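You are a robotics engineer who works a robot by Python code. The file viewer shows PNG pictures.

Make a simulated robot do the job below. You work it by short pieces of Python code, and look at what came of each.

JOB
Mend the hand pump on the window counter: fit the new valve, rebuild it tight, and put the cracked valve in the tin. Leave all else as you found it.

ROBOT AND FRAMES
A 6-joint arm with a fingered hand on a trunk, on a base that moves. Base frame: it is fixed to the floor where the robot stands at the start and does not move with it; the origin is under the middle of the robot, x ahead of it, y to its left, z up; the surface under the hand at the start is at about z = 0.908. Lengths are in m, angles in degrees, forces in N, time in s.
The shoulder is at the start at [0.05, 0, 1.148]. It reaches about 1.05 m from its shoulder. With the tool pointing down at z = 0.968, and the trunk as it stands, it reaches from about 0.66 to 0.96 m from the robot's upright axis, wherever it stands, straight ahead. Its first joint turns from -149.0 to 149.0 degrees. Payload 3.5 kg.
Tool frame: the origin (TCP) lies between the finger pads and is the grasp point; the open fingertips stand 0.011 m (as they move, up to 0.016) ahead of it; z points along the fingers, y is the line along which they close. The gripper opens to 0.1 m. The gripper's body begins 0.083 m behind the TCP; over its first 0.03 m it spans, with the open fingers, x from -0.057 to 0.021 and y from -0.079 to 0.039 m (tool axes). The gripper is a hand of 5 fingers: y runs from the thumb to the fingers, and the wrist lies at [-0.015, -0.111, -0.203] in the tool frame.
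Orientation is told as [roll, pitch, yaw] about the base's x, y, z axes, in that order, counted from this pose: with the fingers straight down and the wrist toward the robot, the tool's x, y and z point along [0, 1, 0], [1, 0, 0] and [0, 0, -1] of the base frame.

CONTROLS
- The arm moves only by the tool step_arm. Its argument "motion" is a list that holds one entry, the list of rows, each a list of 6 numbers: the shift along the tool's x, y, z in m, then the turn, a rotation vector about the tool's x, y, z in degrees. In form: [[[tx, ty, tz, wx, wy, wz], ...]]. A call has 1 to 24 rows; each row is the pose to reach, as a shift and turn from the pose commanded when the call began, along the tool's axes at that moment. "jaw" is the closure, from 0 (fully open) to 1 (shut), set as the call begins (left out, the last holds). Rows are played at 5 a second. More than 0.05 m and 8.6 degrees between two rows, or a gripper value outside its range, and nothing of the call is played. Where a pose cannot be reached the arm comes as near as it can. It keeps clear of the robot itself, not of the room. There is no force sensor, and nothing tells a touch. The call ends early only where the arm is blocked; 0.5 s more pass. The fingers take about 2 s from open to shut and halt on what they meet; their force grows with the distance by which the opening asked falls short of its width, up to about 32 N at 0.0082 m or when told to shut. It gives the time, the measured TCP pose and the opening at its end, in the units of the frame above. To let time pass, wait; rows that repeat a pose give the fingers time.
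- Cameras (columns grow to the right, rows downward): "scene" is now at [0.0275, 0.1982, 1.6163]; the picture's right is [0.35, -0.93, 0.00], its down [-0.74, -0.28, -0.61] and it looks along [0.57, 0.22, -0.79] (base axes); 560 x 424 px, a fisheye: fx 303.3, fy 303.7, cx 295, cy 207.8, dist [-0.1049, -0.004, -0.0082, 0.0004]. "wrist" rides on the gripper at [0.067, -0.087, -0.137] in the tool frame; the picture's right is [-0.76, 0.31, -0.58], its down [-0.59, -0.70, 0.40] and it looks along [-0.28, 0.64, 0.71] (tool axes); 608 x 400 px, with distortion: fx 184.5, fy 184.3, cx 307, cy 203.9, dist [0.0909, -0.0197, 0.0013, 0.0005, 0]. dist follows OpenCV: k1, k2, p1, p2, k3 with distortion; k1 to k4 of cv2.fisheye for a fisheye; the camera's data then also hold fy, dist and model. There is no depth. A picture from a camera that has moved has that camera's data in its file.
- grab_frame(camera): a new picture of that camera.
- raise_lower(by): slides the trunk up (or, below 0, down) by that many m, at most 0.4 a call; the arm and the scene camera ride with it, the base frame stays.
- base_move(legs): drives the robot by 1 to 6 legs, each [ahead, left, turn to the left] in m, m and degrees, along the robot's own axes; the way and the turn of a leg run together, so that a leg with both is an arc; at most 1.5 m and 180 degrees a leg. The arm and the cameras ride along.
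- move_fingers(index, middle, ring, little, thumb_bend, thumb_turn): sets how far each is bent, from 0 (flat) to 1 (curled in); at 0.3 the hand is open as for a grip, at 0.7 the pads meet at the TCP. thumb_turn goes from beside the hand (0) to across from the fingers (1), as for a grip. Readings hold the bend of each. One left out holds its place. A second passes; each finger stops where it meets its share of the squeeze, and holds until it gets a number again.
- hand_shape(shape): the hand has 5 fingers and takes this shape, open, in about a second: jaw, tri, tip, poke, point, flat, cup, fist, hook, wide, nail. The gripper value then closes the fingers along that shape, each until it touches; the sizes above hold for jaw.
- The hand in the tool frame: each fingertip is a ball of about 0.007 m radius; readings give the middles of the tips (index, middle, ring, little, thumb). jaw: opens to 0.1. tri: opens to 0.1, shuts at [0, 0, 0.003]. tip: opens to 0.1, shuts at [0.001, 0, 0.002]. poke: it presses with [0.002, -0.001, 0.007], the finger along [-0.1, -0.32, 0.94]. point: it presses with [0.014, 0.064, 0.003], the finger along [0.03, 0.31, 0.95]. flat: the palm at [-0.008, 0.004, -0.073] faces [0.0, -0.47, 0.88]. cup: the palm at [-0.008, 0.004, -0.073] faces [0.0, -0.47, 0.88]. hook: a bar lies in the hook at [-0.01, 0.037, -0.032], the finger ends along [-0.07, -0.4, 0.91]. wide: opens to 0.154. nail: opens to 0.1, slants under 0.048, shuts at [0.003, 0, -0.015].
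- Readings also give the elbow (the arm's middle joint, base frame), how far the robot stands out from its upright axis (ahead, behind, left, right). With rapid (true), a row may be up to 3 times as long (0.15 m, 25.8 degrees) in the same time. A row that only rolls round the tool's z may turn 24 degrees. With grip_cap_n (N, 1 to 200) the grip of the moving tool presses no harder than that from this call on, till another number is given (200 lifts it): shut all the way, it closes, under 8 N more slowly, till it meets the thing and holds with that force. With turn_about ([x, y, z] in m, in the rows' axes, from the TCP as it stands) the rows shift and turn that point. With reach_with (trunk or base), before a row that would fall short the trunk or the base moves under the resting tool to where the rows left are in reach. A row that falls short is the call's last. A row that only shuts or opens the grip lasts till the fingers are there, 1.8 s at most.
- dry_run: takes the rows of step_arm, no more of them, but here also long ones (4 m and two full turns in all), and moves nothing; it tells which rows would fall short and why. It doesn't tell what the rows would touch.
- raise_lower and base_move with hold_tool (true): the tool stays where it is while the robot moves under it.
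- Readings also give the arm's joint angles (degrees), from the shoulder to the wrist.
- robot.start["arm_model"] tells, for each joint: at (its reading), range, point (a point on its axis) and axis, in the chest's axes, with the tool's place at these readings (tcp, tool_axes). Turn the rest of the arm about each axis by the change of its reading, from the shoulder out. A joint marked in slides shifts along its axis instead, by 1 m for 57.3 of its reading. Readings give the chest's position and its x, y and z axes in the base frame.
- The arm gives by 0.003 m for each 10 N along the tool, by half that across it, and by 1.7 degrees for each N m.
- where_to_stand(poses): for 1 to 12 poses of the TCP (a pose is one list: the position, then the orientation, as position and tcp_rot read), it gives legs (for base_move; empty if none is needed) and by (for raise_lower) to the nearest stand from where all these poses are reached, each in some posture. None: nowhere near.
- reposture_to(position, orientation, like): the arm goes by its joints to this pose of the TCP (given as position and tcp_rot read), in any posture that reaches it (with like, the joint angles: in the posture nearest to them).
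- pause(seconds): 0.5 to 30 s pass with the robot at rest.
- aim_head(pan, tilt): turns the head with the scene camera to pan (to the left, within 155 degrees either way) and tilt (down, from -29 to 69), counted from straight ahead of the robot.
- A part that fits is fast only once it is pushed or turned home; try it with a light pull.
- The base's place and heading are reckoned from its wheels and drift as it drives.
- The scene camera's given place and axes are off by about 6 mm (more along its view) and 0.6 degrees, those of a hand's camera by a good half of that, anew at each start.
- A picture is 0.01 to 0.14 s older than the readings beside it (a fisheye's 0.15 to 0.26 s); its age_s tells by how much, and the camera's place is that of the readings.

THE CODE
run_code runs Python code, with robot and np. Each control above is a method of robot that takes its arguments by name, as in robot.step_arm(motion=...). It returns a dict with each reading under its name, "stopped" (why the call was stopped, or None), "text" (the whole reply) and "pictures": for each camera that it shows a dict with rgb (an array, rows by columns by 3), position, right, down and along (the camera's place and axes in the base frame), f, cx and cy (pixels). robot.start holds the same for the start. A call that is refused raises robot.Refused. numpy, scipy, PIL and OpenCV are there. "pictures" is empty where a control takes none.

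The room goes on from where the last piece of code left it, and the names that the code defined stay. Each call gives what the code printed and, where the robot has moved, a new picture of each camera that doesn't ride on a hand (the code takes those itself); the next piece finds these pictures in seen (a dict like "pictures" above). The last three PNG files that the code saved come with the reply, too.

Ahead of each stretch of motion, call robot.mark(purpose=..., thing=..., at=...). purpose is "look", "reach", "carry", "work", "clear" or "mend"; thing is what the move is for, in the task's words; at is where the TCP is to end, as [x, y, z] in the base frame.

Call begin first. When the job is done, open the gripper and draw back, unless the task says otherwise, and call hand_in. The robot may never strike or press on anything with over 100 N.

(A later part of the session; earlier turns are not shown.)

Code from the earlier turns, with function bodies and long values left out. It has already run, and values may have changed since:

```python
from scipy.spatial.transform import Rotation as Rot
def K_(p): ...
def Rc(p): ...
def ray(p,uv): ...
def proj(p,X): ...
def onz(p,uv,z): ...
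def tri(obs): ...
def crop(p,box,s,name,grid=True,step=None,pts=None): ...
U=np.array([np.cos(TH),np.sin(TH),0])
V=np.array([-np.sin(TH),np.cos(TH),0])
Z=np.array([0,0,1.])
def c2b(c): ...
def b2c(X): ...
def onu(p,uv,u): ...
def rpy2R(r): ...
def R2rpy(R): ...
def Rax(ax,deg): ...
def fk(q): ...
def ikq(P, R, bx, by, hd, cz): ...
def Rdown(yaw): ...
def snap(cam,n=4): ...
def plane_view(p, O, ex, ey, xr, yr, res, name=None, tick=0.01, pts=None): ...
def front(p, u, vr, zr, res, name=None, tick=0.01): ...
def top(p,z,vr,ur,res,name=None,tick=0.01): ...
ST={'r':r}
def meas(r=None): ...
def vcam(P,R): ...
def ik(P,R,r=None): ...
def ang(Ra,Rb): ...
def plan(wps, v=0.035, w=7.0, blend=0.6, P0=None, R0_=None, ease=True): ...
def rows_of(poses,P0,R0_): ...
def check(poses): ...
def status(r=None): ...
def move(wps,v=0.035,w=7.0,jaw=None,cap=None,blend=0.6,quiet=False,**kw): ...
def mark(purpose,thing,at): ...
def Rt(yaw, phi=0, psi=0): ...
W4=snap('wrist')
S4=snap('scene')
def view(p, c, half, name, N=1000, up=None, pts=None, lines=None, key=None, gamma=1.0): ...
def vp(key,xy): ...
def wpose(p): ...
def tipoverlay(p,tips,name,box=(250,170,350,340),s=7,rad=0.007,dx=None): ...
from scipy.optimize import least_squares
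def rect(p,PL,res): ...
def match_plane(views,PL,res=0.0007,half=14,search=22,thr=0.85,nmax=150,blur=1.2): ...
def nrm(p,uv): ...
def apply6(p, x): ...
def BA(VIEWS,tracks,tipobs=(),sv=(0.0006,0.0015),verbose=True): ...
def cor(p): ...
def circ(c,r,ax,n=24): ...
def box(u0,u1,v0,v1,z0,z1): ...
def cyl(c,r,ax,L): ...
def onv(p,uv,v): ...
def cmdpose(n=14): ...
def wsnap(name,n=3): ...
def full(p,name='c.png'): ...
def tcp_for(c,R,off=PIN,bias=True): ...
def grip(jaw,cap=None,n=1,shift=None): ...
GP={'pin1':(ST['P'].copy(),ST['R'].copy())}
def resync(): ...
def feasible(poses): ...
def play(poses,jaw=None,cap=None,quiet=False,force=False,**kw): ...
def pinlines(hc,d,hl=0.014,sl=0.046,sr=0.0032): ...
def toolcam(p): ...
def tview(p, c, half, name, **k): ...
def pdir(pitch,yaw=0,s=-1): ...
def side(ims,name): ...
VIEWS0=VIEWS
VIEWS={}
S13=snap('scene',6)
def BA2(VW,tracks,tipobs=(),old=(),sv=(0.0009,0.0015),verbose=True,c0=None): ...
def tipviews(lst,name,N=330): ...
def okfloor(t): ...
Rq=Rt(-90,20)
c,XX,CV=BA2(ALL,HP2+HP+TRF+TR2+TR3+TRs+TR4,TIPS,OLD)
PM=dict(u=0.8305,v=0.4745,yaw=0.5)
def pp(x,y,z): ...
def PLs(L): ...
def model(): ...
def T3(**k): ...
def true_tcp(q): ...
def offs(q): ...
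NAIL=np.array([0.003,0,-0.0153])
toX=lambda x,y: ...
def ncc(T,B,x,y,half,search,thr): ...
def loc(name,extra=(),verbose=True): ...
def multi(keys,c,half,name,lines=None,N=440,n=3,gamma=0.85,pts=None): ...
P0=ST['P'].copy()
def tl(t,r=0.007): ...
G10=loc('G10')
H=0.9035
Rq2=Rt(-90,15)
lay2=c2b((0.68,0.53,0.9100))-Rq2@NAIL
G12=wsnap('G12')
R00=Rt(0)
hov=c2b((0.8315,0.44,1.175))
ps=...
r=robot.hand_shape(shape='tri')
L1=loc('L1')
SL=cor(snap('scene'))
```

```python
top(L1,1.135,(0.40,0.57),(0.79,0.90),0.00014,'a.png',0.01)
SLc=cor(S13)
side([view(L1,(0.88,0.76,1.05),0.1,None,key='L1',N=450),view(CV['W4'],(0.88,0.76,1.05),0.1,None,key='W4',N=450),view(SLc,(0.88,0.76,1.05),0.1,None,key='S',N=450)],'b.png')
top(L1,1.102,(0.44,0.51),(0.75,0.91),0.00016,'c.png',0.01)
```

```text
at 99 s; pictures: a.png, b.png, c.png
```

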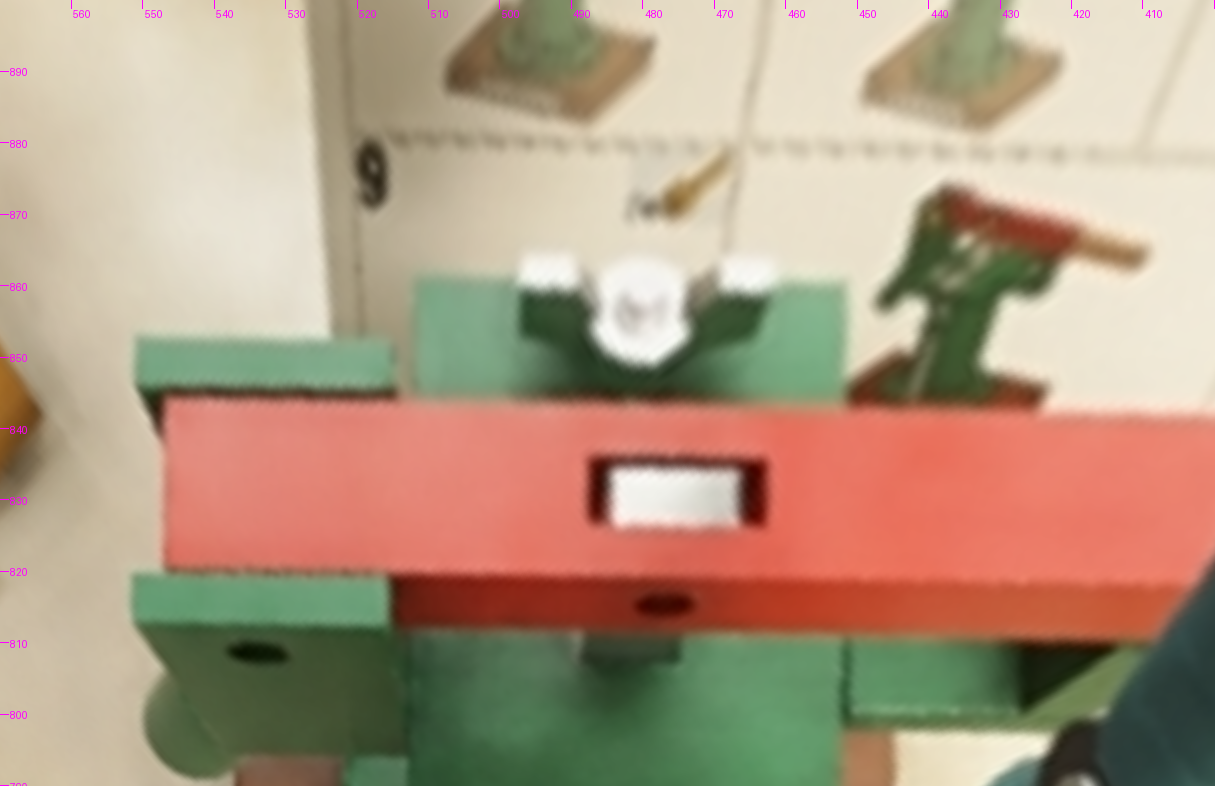

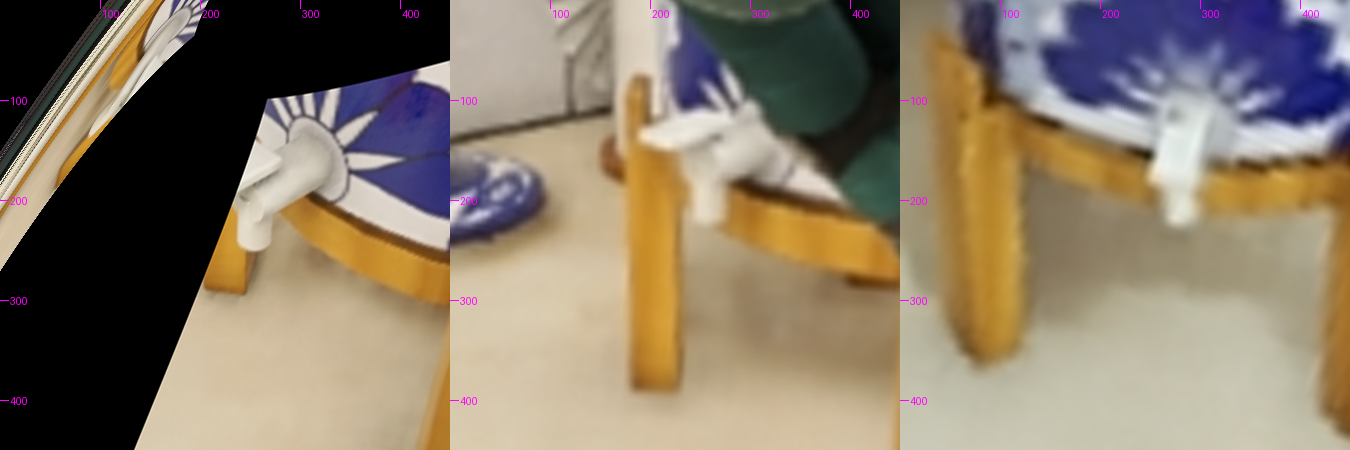

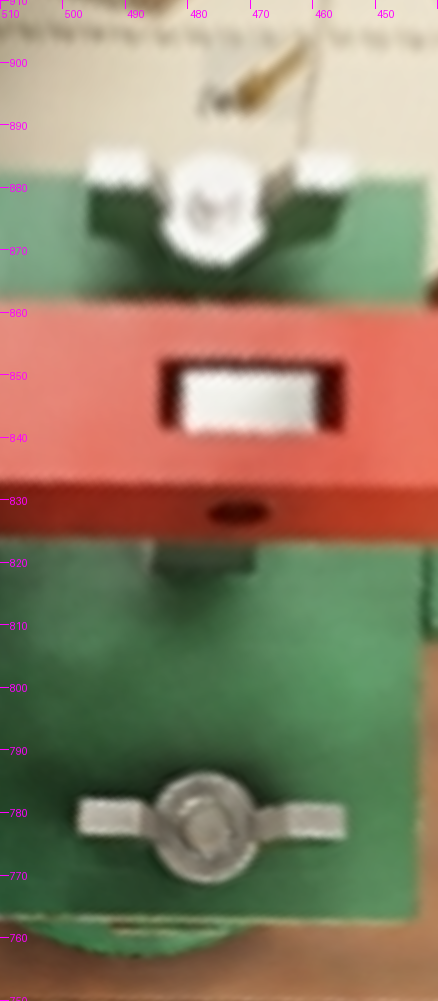

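```python
print('tap',T3(L1=(253,248),W4=(258,222),S=(280,222)),T3(W4=(190,137),S=(272,190)))
PM.update(u=0.8307,v=0.4757,yaw=-0.85)
B0=c2b((0.0008,-0.0001,0.0020))
Rl=Rt(-0.85)
gl=c2b((0.8305,0.438,1.1262))-B0
mark('reach','pump lever',gl)
move([(gl,Rl)],v=0.02,jaw=0.5);print(ST['r']['fingertips'])
wsnap('L2');L2=loc('L2')
grip(1.0,20)
wsnap('L3');L3=loc('L3')
GP['lever']=(ST['P'].copy(),ST['R'].copy())
multi(['L2','L3'],(0.83,0.46,1.124),0.07,'a.png',N=700)
```

```text
tap (array([0.8784, 0.7328, 1.061 ]), np.float64(1.2)) (array([0.8383, 0.7217, 1.1102]), np.float64(0.0))
t 100.3 tcp(c) [0.8284 0.4395 1.1241] err mm [-1.3  1.4 -0.1] rot err [-0.1 -0.1  0.1] gap 0.0538 stop None q [-14.2, 101.6, 0.0, 7.3, -9.3, -65.6, 15.1] chestz 1.2058
[[0.0095, 0.0332, 0.0039], [-0.0085, 0.0326, 0.004], [-0.0227, -0.0171, -0.0402], [-0.033, -0.0158, -0.0492], [0.0006, -0.0346, 0.0029]]
L2 cam-cmd mm [2.6 1.2 1.8] deg [-0.15 -0.26  0.21]
L2 n 161 med px 0.12 true-cmd mm [0.8 1.  1.6] deg [-0.15 -0.22  0.19]
t 102.2 tcp(c) [0.8305 0.4396 1.1244] err mm [0.8 1.5 0.2] rot err [-0.1 -0.1  0.1] gap 0.0193 stop None q [-14.2, 101.6, 0.0, 7.3, -9.3, -65.6, 15.1] chestz 1.2053
tips [[0.0087, 0.0155, 0.0043], [-0.0097, 0.0157, 0.0039], [-0.0227, -0.0171, -0.0441], [-0.0332, -0.0159, -0.051], [-0.0003, -0.0177, 0.003]] bend [0.63, 0.63, 0.95, 0.97, 0.62, 1.0]
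L3 cam-cmd mm [1.5 1.9 1.2] deg [-0.09 -0.19  0.28]
L3 n 178 med px 0.12 true-cmd mm [1.3 0.8 1.7] deg [-0.17 -0.2   0.23]
at 102 s; pictures: scene, a.png
```

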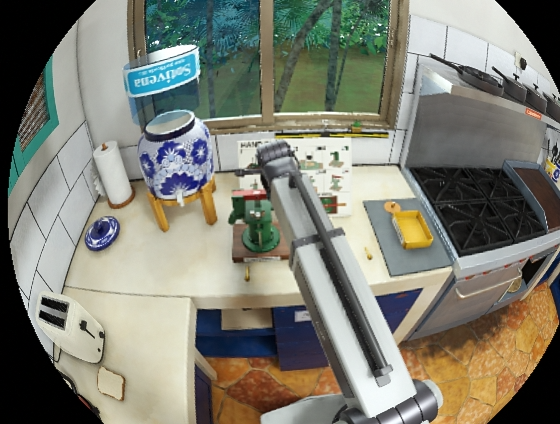

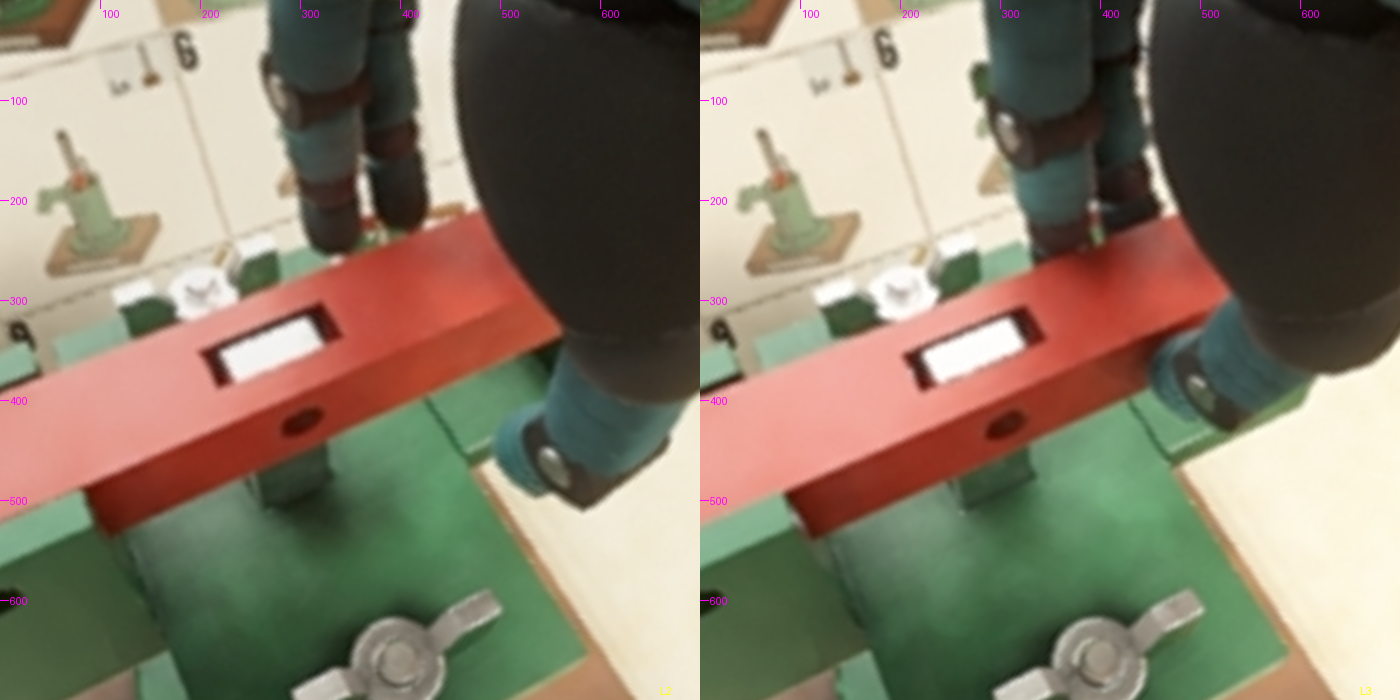

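```python
P0=ST['P'].copy();mark('carry','pump lever, off the pump',P0+Z*0.04)
move([(P0+Z*0.012,None,0.004),(P0+Z*0.04,None,0.01)]);print(ST['r']['fingertips'])
wsnap('L4');L4=loc('L4')
side([tview(VIEWS[k],(0.04,0,0.01),0.09,None,N=700) for k in ('L3','L4')],'a.png');full(L4,'b.png')
```

```text
t 104.6 tcp(c) [0.8287 0.4369 1.1641] err mm [-1.  -1.2 -0.1] rot err [-0.  -0.1  0.1] gap 0.0157 stop None q [-14.0, 105.2, 0.0, 7.8, -8.9, -69.1, 14.4] chestz 1.2053
[[0.0088, 0.0148, 0.0035], [-0.0097, 0.0157, 0.0039], [-0.0231, -0.0194, -0.0547], [-0.0319, -0.0171, -0.0615], [-0.0003, -0.0177, 0.003]]
L4 cam-cmd mm [-0.6 -0.1  0.1] deg [-0.03 -0.19  0.33]
L4 n 176 med px 0.12 true-cmd mm [ 0.1 -0.9  0.3] deg [-0.04 -0.2   0.28]
at 105 s; pictures: scene, a.png, b.png
```

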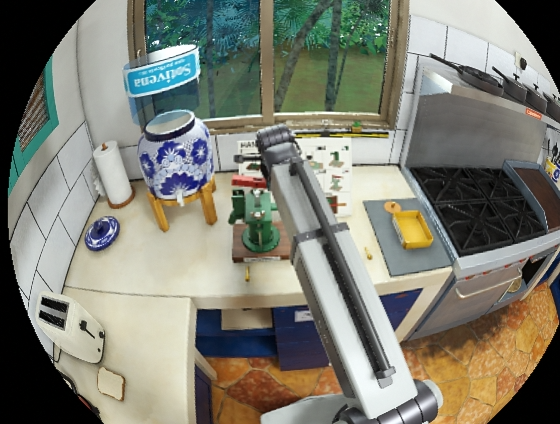

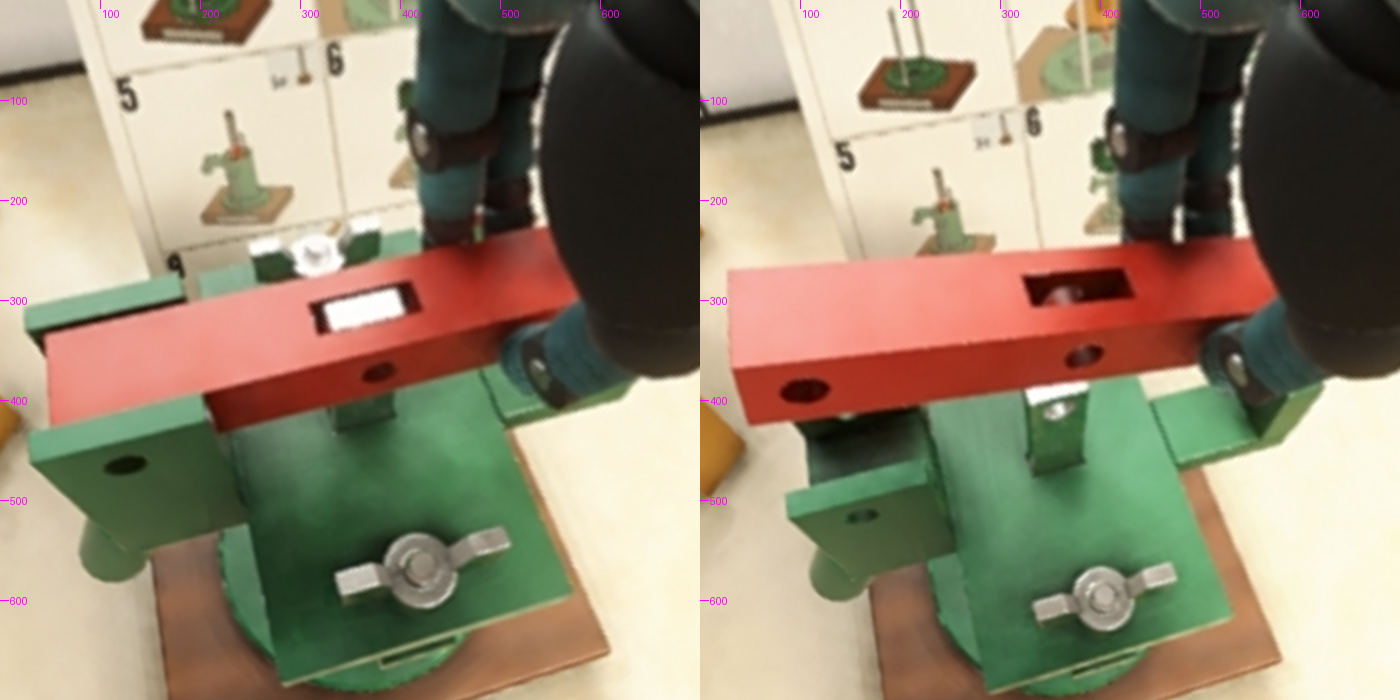

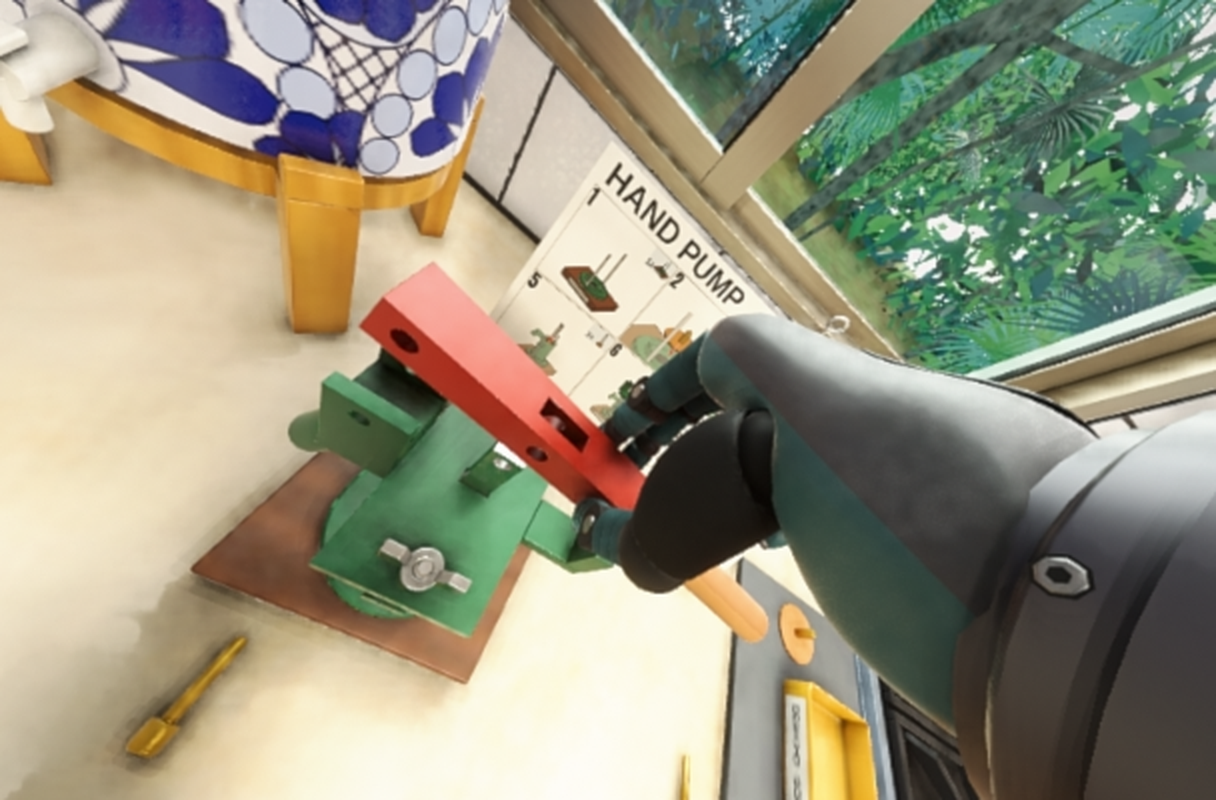

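```python
wsnap('L5');tview(VIEWS['L5'],(0.06,0,-0.005),0.07,'a.png',key='t',N=1100)
print(np.abs(VIEWS['L5']['rgb'].astype(int)-VIEWS['L4']['rgb']).max())
```

```text
L5 cam-cmd mm [-0.6 -0.1  0.1] deg [-0.03 -0.19  0.33]
13
at 105 s; pictures: a.png
```

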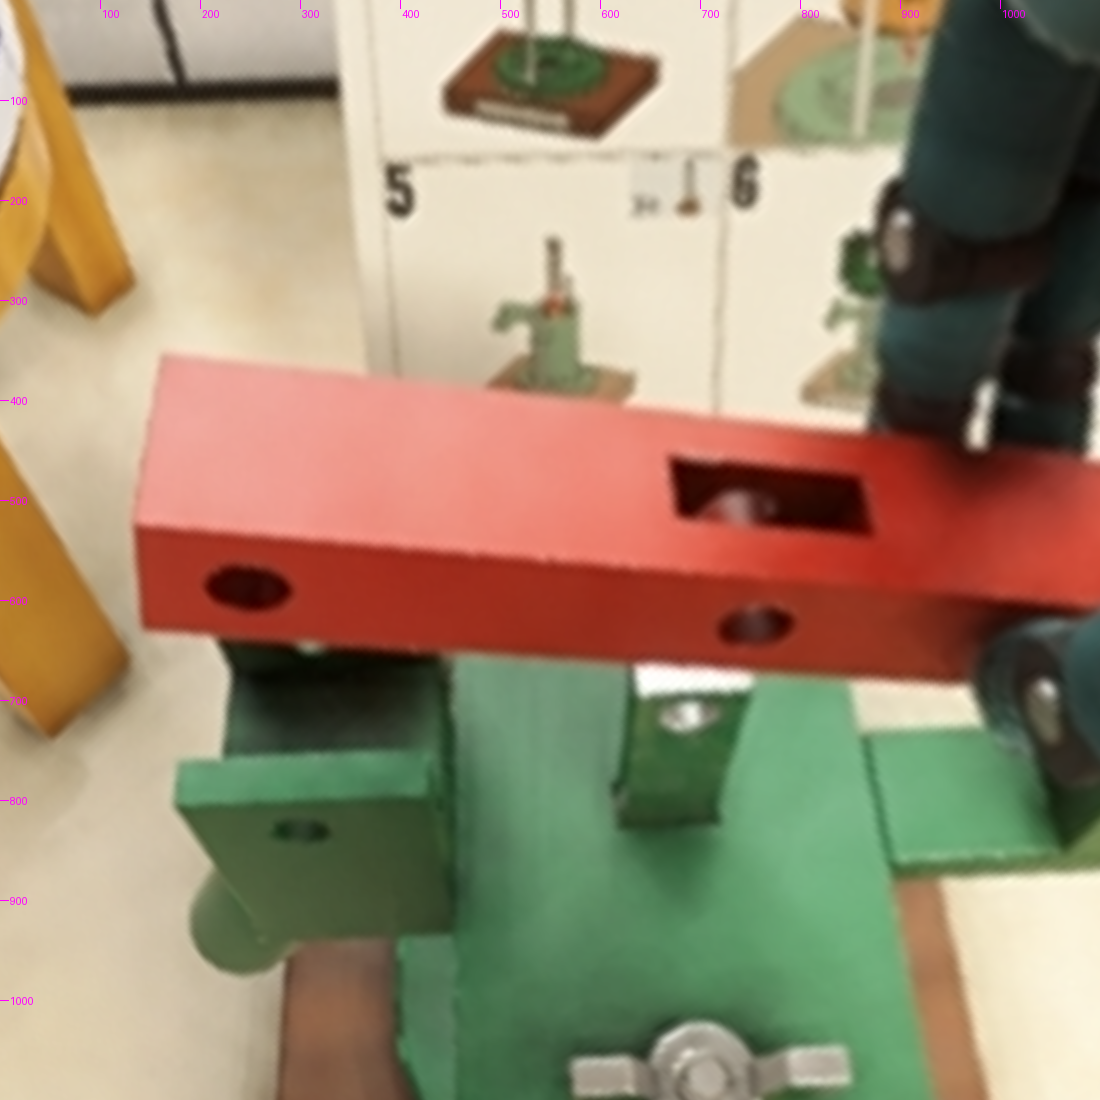

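```python
def fitpose(cam,model_pts,uvs,P0,R0_,sp=None,sr=None):
    M=np.array(model_pts,float);uvs=np.array(uvs)
    def f(x):
        R=Rot.from_rotvec(x[3:]).as_matrix()@R0_;e=((proj(cam,M@R.T+P0+x[:3])-uvs)/0.4).ravel()
        return np.r_[e,x[:3]/(np.array(sp) if sp is not None else 1),x[3:]/(np.radians(sr) if sr is not None else 10)]
    s=least_squares(f,np.zeros(6),x_scale=[.001]*3+[.01]*3);x=s.x
    return P0+x[:3],Rot.from_rotvec(x[3:]).as_matrix()@R0_,np.round(s.fun[:-6].reshape(-1,2)*.4,1)
# lever frame = counter axes (u,v,z), origin at the slot centre on the top face
LEV=dict(LB=(0.012,0.0718,0),LF=(-0.012,0.0718,0),LFb=(-0.012,0.0718,-0.022),hp=(-0.012,0.06,-0.011),hr=(-0.012,0,-0.011),sLB=(0.0047,0.0122,0),sRB=(0.0047,-0.0122,0),sLF=(-0.0047,0.0122,0),sRF=(-0.0047,-0.0122,0))
px=dict(LB=(162,354),LF=(134,523),LFb=(143,629),hp=(248,588),hr=(756,624),sLB=(668,455),sRB=(864,473),sLF=(678,518),sRF=(875,537))
CB=np.array([U,V,Z]).T
P_,R_,e=fitpose(L4,[LEV[k] for k in px],[vp('t',px[k])[1] for k in px],c2b((0.8307,0.4757,1.175)),CB)
print(b2c(P_),b2c(np.degrees(Rot.from_matrix(R_@CB.T).as_rotvec())),e.tolist())
```

```text
[0.8292 0.4706 1.181 ] [11.9333  1.0881 -1.452 ] [[0.5, -0.1], [-0.4, -0.2], [0.0, 0.4], [-0.1, 0.1], [-0.5, 0.3], [0.5, 0.1], [-0.4, -0.3], [0.2, -0.0], [0.1, -0.3]]
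at 105 s; pictures: none, as the robot has not moved
```

```python
def inhand(q,P_,R_):
    P,R=true_tcp(q);return R.T@(P_-P),R.T@R_
def hand_for(hold,Pobj,Robj):
    R=Robj@hold[1].T;return Pobj-R@hold[0],R
hold=inhand(L4,P_,R_)
Pl,Rl2=hand_for(hold,c2b((0.735,0.815,H+0.022)),CB);Pl=Pl-c2b((0.0005,-0.001,0.0015));print(b2c(Pl),R2rpy(Rl2))
mark('carry','pump lever, to the counter',Pl)
ps=plan([(c2b((0.80,0.46,1.18)),Rl2),(c2b((0.74,0.57,1.18)),Rl2),(c2b((0.735,0.77,1.14)),Rl2),(Pl+Z*0.02,Rl2)],v=0.035);print(check(ps))
play(ps)
L6=wsnap('L6');full(L6,'a.png')
side([tview(VIEWS[k],(0.04,0,0.01),0.09,None,N=700) for k in ('L4','L6')],'b.png')
```

```text
[0.7362 0.78   0.9148] [-11.9752  -1.2465  18.4427]
rows 19; pan -48..-16 lift 84..107 slide 6.7..13.1 r4 -37..-12 pitch -80..-67 r6 15..52
t 108.9 tcp(c) [0.735  0.781  0.9356] err mm [-1.2  1.1  0.8] rot err [-0.1  0.  -0.1] gap 0.016 stop None q [-47.9, 84.4, 0.0, 13.1, -37.4, -67.5, 51.8] chestz 1.2049
L6 cam-cmd mm [1.3 1.1 0.9] deg [-0.09 -0.02  0.02]
at 109 s; pictures: scene, a.png, b.png
```

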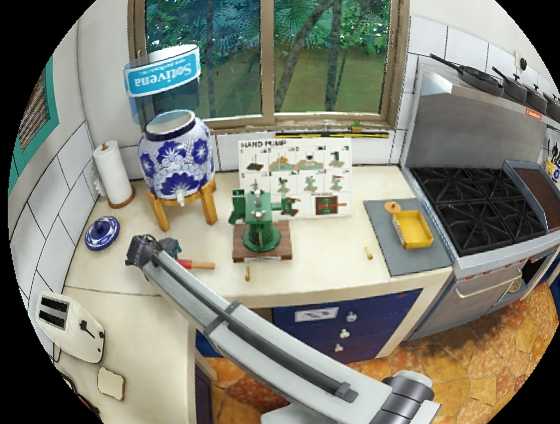

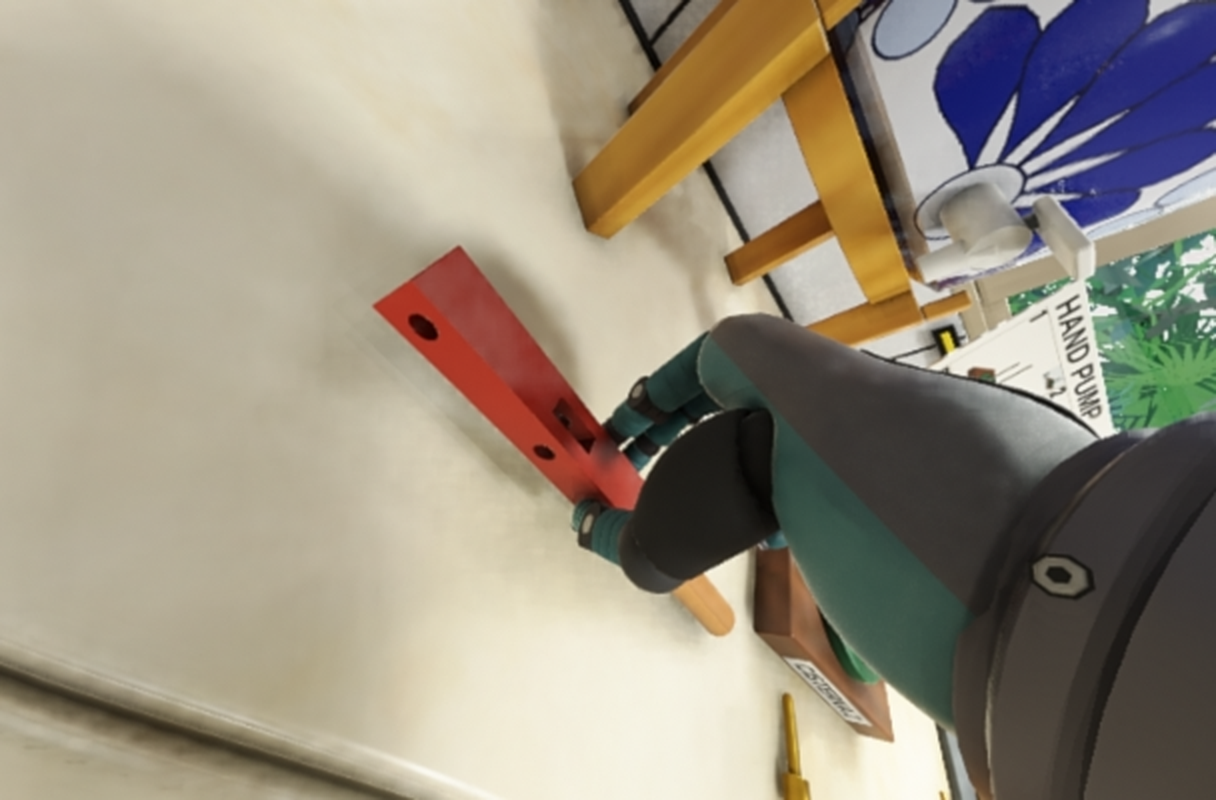

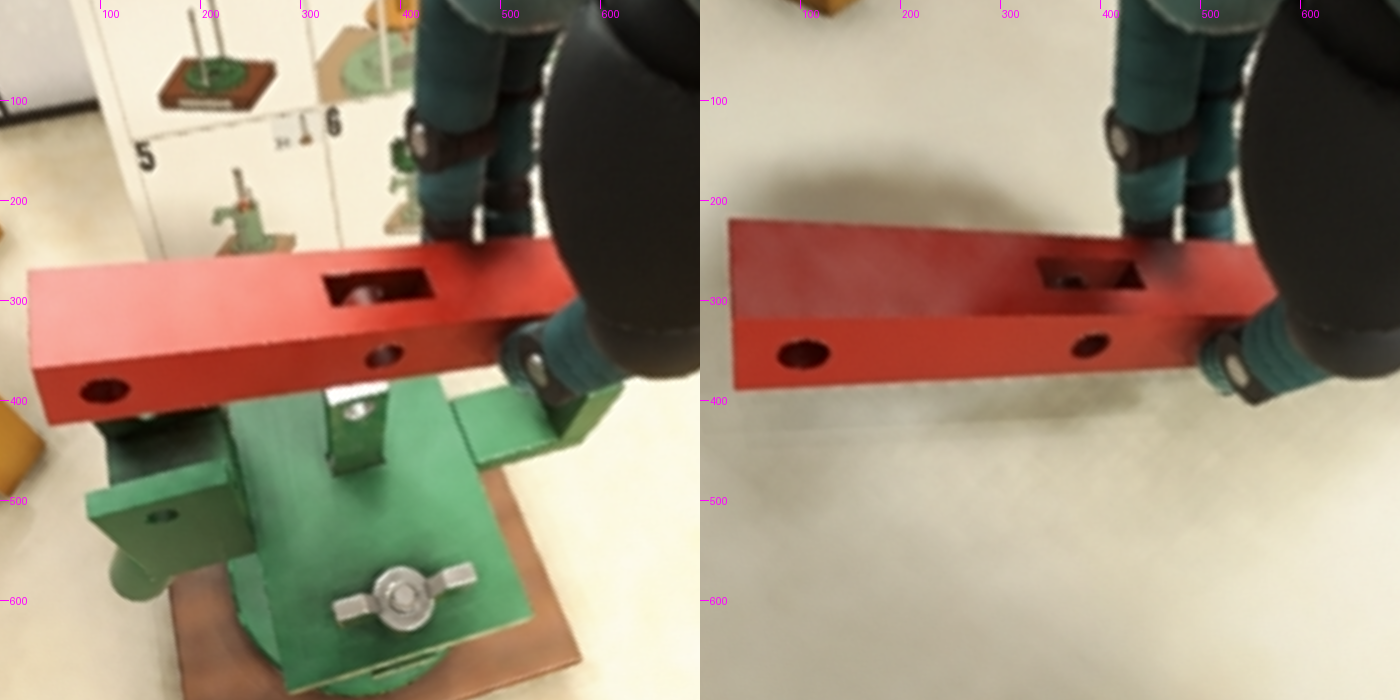

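```python
tview(VIEWS['L6'],(0.06,0,-0.01),0.07,'a.png',key='t',N=1100,gamma=0.7);view(L6,(0.735,0.66,0.92),0.06,'b.png',key='L6',N=600)
```

```text
at 109 s; pictures: a.png, b.png
```

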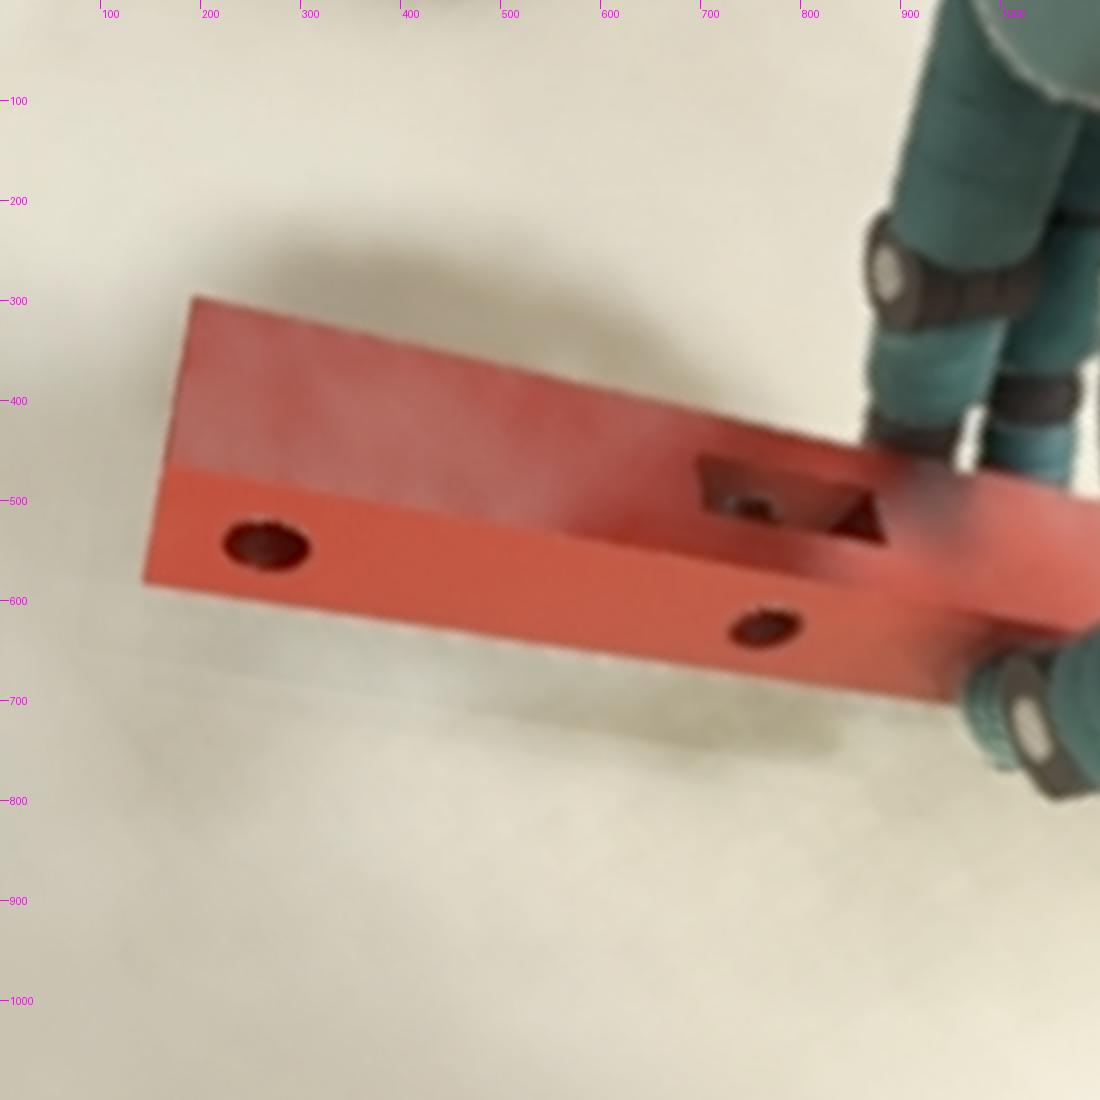

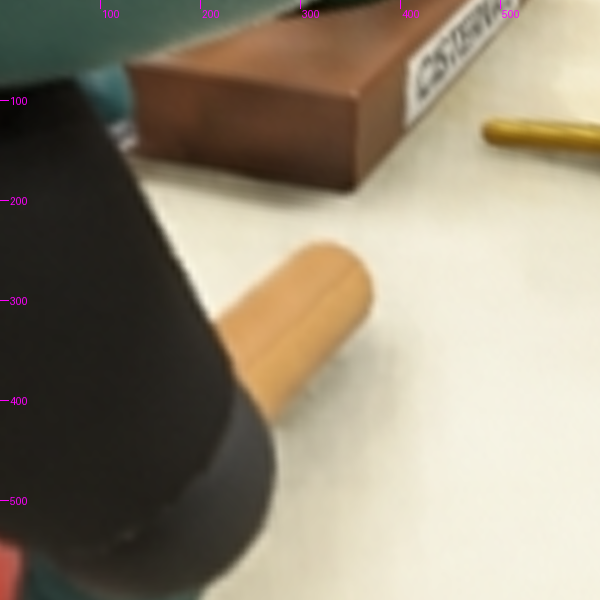

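```python
px=dict(LB=(193,295),LF=(166,464),LFb=(144,582),hp=(267,546),hr=(766,628),sLB=(698,454),sRB=(872,483),sLF=(706,512),sRF=(888,546))
P_,R_,e=fitpose(L6,[LEV[k] for k in px],[vp('t',px[k])[1] for k in px],c2b((0.735,0.815,0.945)),CB)
print(b2c(P_),b2c(np.degrees(Rot.from_matrix(R_@CB.T).as_rotvec())),e.tolist())
print('handle end bottom',b2c(P_+R_@np.array([0,-0.18,-0.022])))
P,R=true_tcp(L6)
for t in ST['r']['fingertips']: print('tip in lever frame',R_.T@(P+R@np.array(t)-P_), 'z',(P+R@np.array(t))[2])
print('handle end from L1',b2c(onz(L1,(371,316),1.124)))
```

```text
[0.7361 0.8151 0.9486] [7.9663 0.2816 0.1125] [[0.6, 0.1], [-0.3, -0.3], [-0.2, 0.4], [0.0, 0.3], [-0.3, -0.1], [0.4, -0.7], [-0.3, 0.3], [0.2, -0.0], [-0.1, -0.1]]
handle end bottom [0.7363 0.6399 0.9019]
tip in lever frame [ 0.0162 -0.0282 -0.0141] z 0.9307430488028724
tip in lever frame [ 0.016  -0.0447 -0.0093] z 0.9331562521804172
tip in lever frame [-0.0194 -0.0389  0.0507] z 0.993558494545847
tip in lever frame [-0.0172 -0.0448  0.0602] z 1.00209660788975
tip in lever frame [-0.0162 -0.0372 -0.0113] z 0.932418999113452
handle end from L1 [0.8295 0.2834 1.124 ]
at 109 s; pictures: none, as the robot has not moved
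```

```python
Pl=ST['P']-Z*0.0195
move([(Pl,None)],v=0.007)
L7=wsnap('L7')
mark('clear','pump lever',Pl+Z*0.05)
grip(0.55)
L8=wsnap('L8')
side([tview(VIEWS[k],(0.04,0,0.01),0.09,None,N=700) for k in ('L7','L8')],'b.png')
```

```text
t 110.0 tcp(c) [0.7362 0.78   0.9162] err mm [0.  0.1 0.9] rot err [-0.2  0.  -0.1] gap 0.016 stop None q [-47.9, 82.8, 0.0, 13.3, -37.8, -66.3, 52.7] chestz 1.2049
L7 cam-cmd mm [ 0.3 -0.4  0.9] deg [-0.19 -0.08  0.09]
t 111.8 tcp(c) [0.7346 0.78   0.9164] err mm [-1.6  0.1  1.1] rot err [-0.2  0.  -0.1] gap 0.0455 stop None q [-47.9, 82.7, 0.0, 13.3, -37.8, -66.3, 52.8] chestz 1.2049
tips [[0.0095, 0.0299, 0.0047], [-0.008, 0.0295, 0.004], [-0.024, -0.0167, -0.0415], [-0.033, -0.0159, -0.0499], [-0.0002, -0.031, 0.0028]] bend [0.52, 0.52, 0.94, 0.96, 0.52, 1.0]
L8 cam-cmd mm [-0.6  1.   1.1] deg [-0.15 -0.01 -0.03]
at 112 s; pictures: scene, b.png
```

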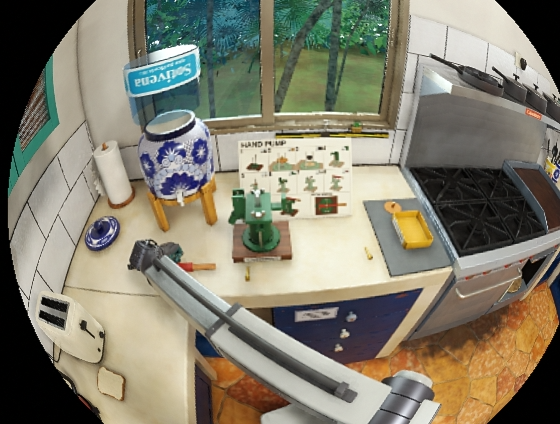

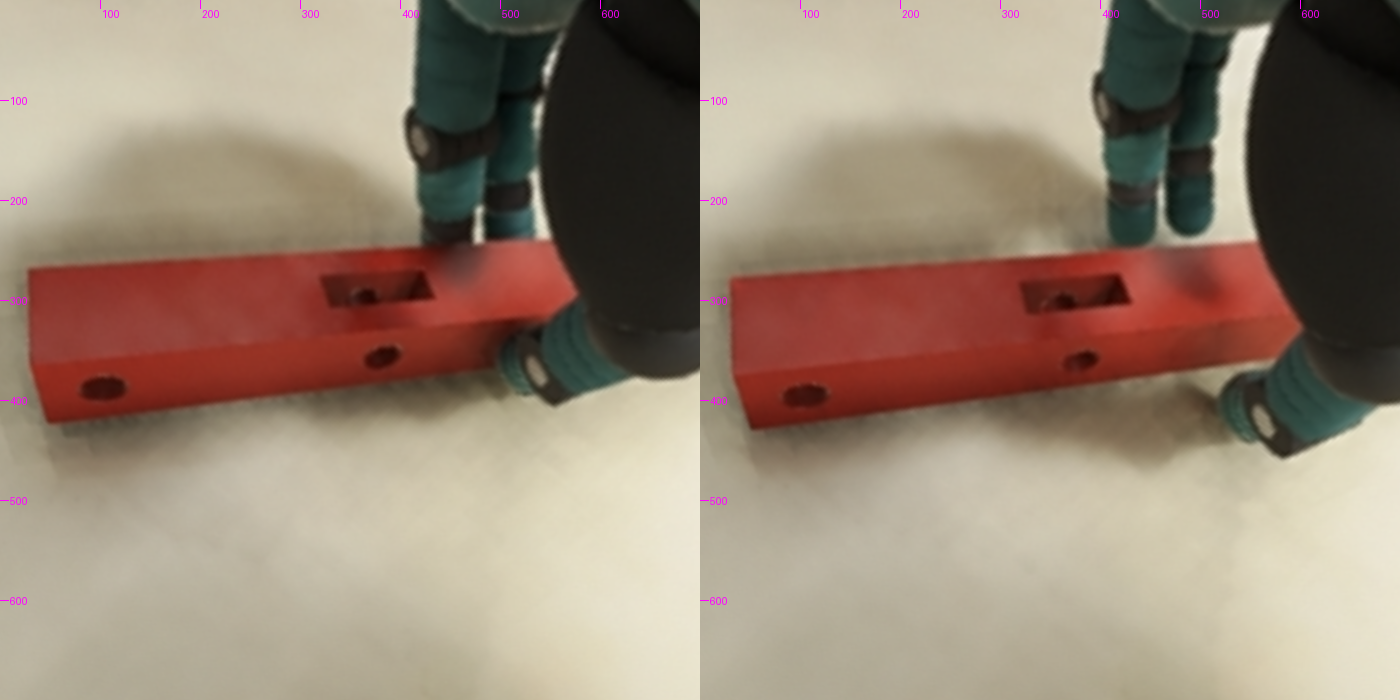

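```python
def toolplane(p,x,name=None,yr=(-0.09,0.08),zr=(-0.12,0.02),res=0.00026):
    q=toolcam(p);q['rgb']=(255*(p['rgb']/255.)**0.55).astype(np.uint8)
    return plane_view(q,np.array([x,0,0.]),np.array([0,1.,0]),np.array([0,0,-1.]),yr,(-zr[1],-zr[0]),res,name,0.01)
side([toolplane(VIEWS['L8'],0.009),toolplane(VIEWS['G2'],0.005)],'a.png')
side([toolplane(VIEWS0['W1'],0.006),toolplane(VIEWS['L6'],0.0)],'b.png')
side([view(cor(S13),b2c(VIEWS['G1']['cmd'][0]+Z*0.06),0.14,None,N=650),view(cor(S4),b2c(wpose(W4)[0]+Z*0.03),0.14,None,N=650)],'c.png')
```

```text
at 112 s; pictures: a.png, b.png, c.png
```

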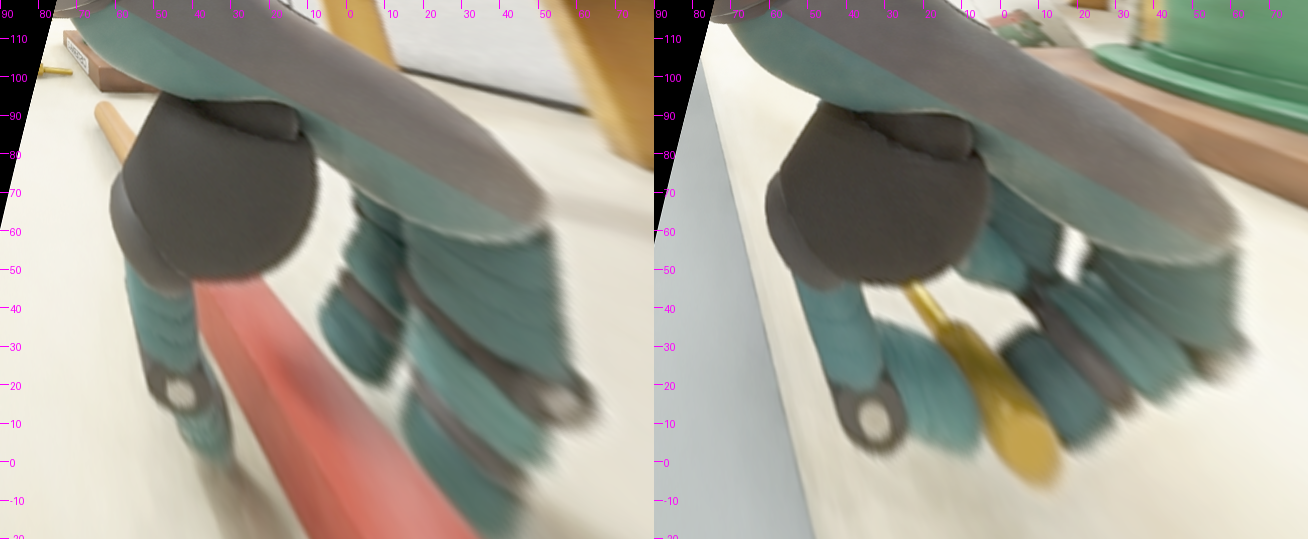

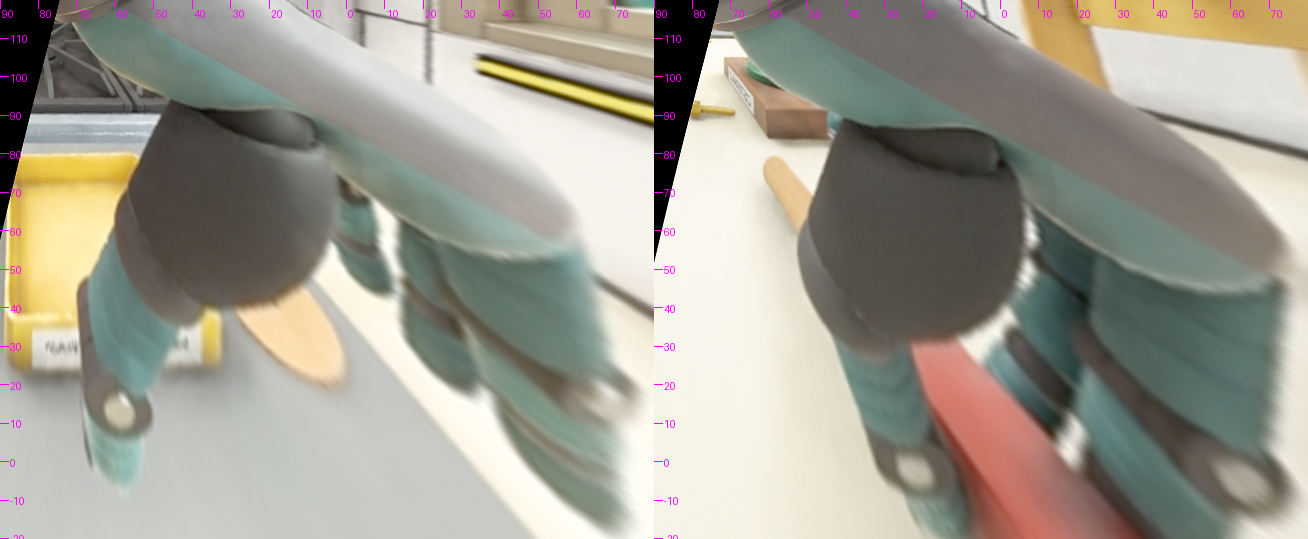

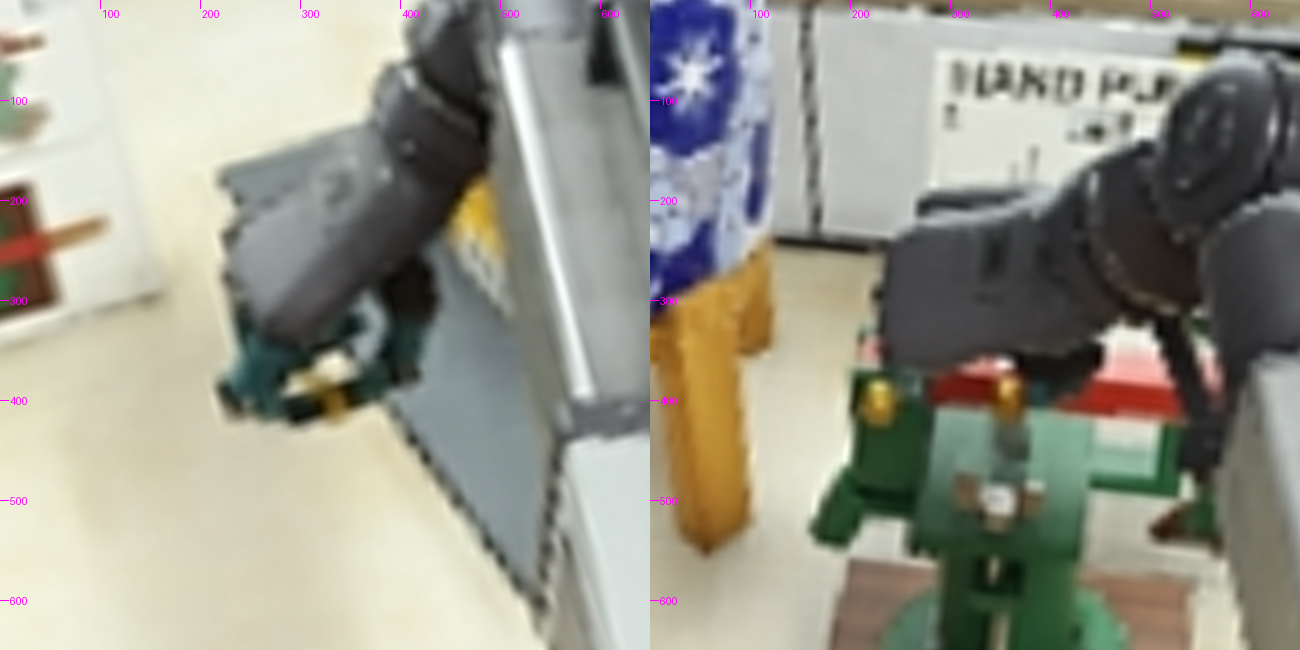

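```python
side([front(CV[k],0.7762,(0.448,0.505),(1.07,1.112),0.000125,None,0.005) for k in ('W5','W8','W4')],'a.png')
side([top(L4,1.1015,(0.445,0.51),(0.755,0.805),0.0001,None,0.005),top(L4,1.091,(0.445,0.51),(0.755,0.805),0.0001,None,0.005)],'b.png')
for name,cs in (('F',(0.779,0.4765)),('B',(0.8825,0.475))):
    out=[]
    for y in range(-110,150,10):
        R=Rt(y);q=ik(c2b((*cs,1.098))+R[:,0]*0.0165,R);out.append((y,round(q[3],1),round(q[5])))
    print(name,[(a,float(b_),c_) for a,b_,c_ in out])
```

```text
F [(-110, 15.1, -121), (-100, 14.3, -116), (-90, 13.3, -111), (-80, 12.3, -106), (-70, 11.2, -100), (-60, 10.1, -94), (-50, 9.1, -89), (-40, 8.0, -83), (-30, 7.1, -77), (-20, 6.2, -72), (-10, 5.6, -68), (0, 5.1, -65), (10, 4.8, -63), (20, 4.7, -63), (30, 4.9, -64), (40, 5.3, -67), (50, 5.9, -71), (60, 6.7, -76), (70, 7.6, -81), (80, 8.6, -87), (90, 9.7, -93), (100, 10.8, -98), (110, 11.8, -104), (120, 12.9, -110), (130, 13.9, -115), (140, 14.8, -120)]
B [(-110, 20.6, -119), (-100, 19.7, -114), (-90, 18.7, -108), (-80, 17.7, -103), (-70, 16.6, -97), (-60, 15.5, -91), (-50, 14.4, -86), (-40, 13.4, -80), (-30, 12.5, -74), (-20, 11.7, -70), (-10, 11.0, -66), (0, 10.6, -63), (10, 10.4, -62), (20, 10.4, -62), (30, 10.6, -63), (40, 11.1, -66), (50, 11.7, -70), (60, 12.5, -75), (70, 13.4, -81), (80, 14.4, -87), (90, 15.5, -92), (100, 16.6, -98), (110, 17.7, -104), (120, 18.7, -109), (130, 19.7, -115), (140, 20.6, -119)]
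at 112 s; pictures: a.png, b.png
```

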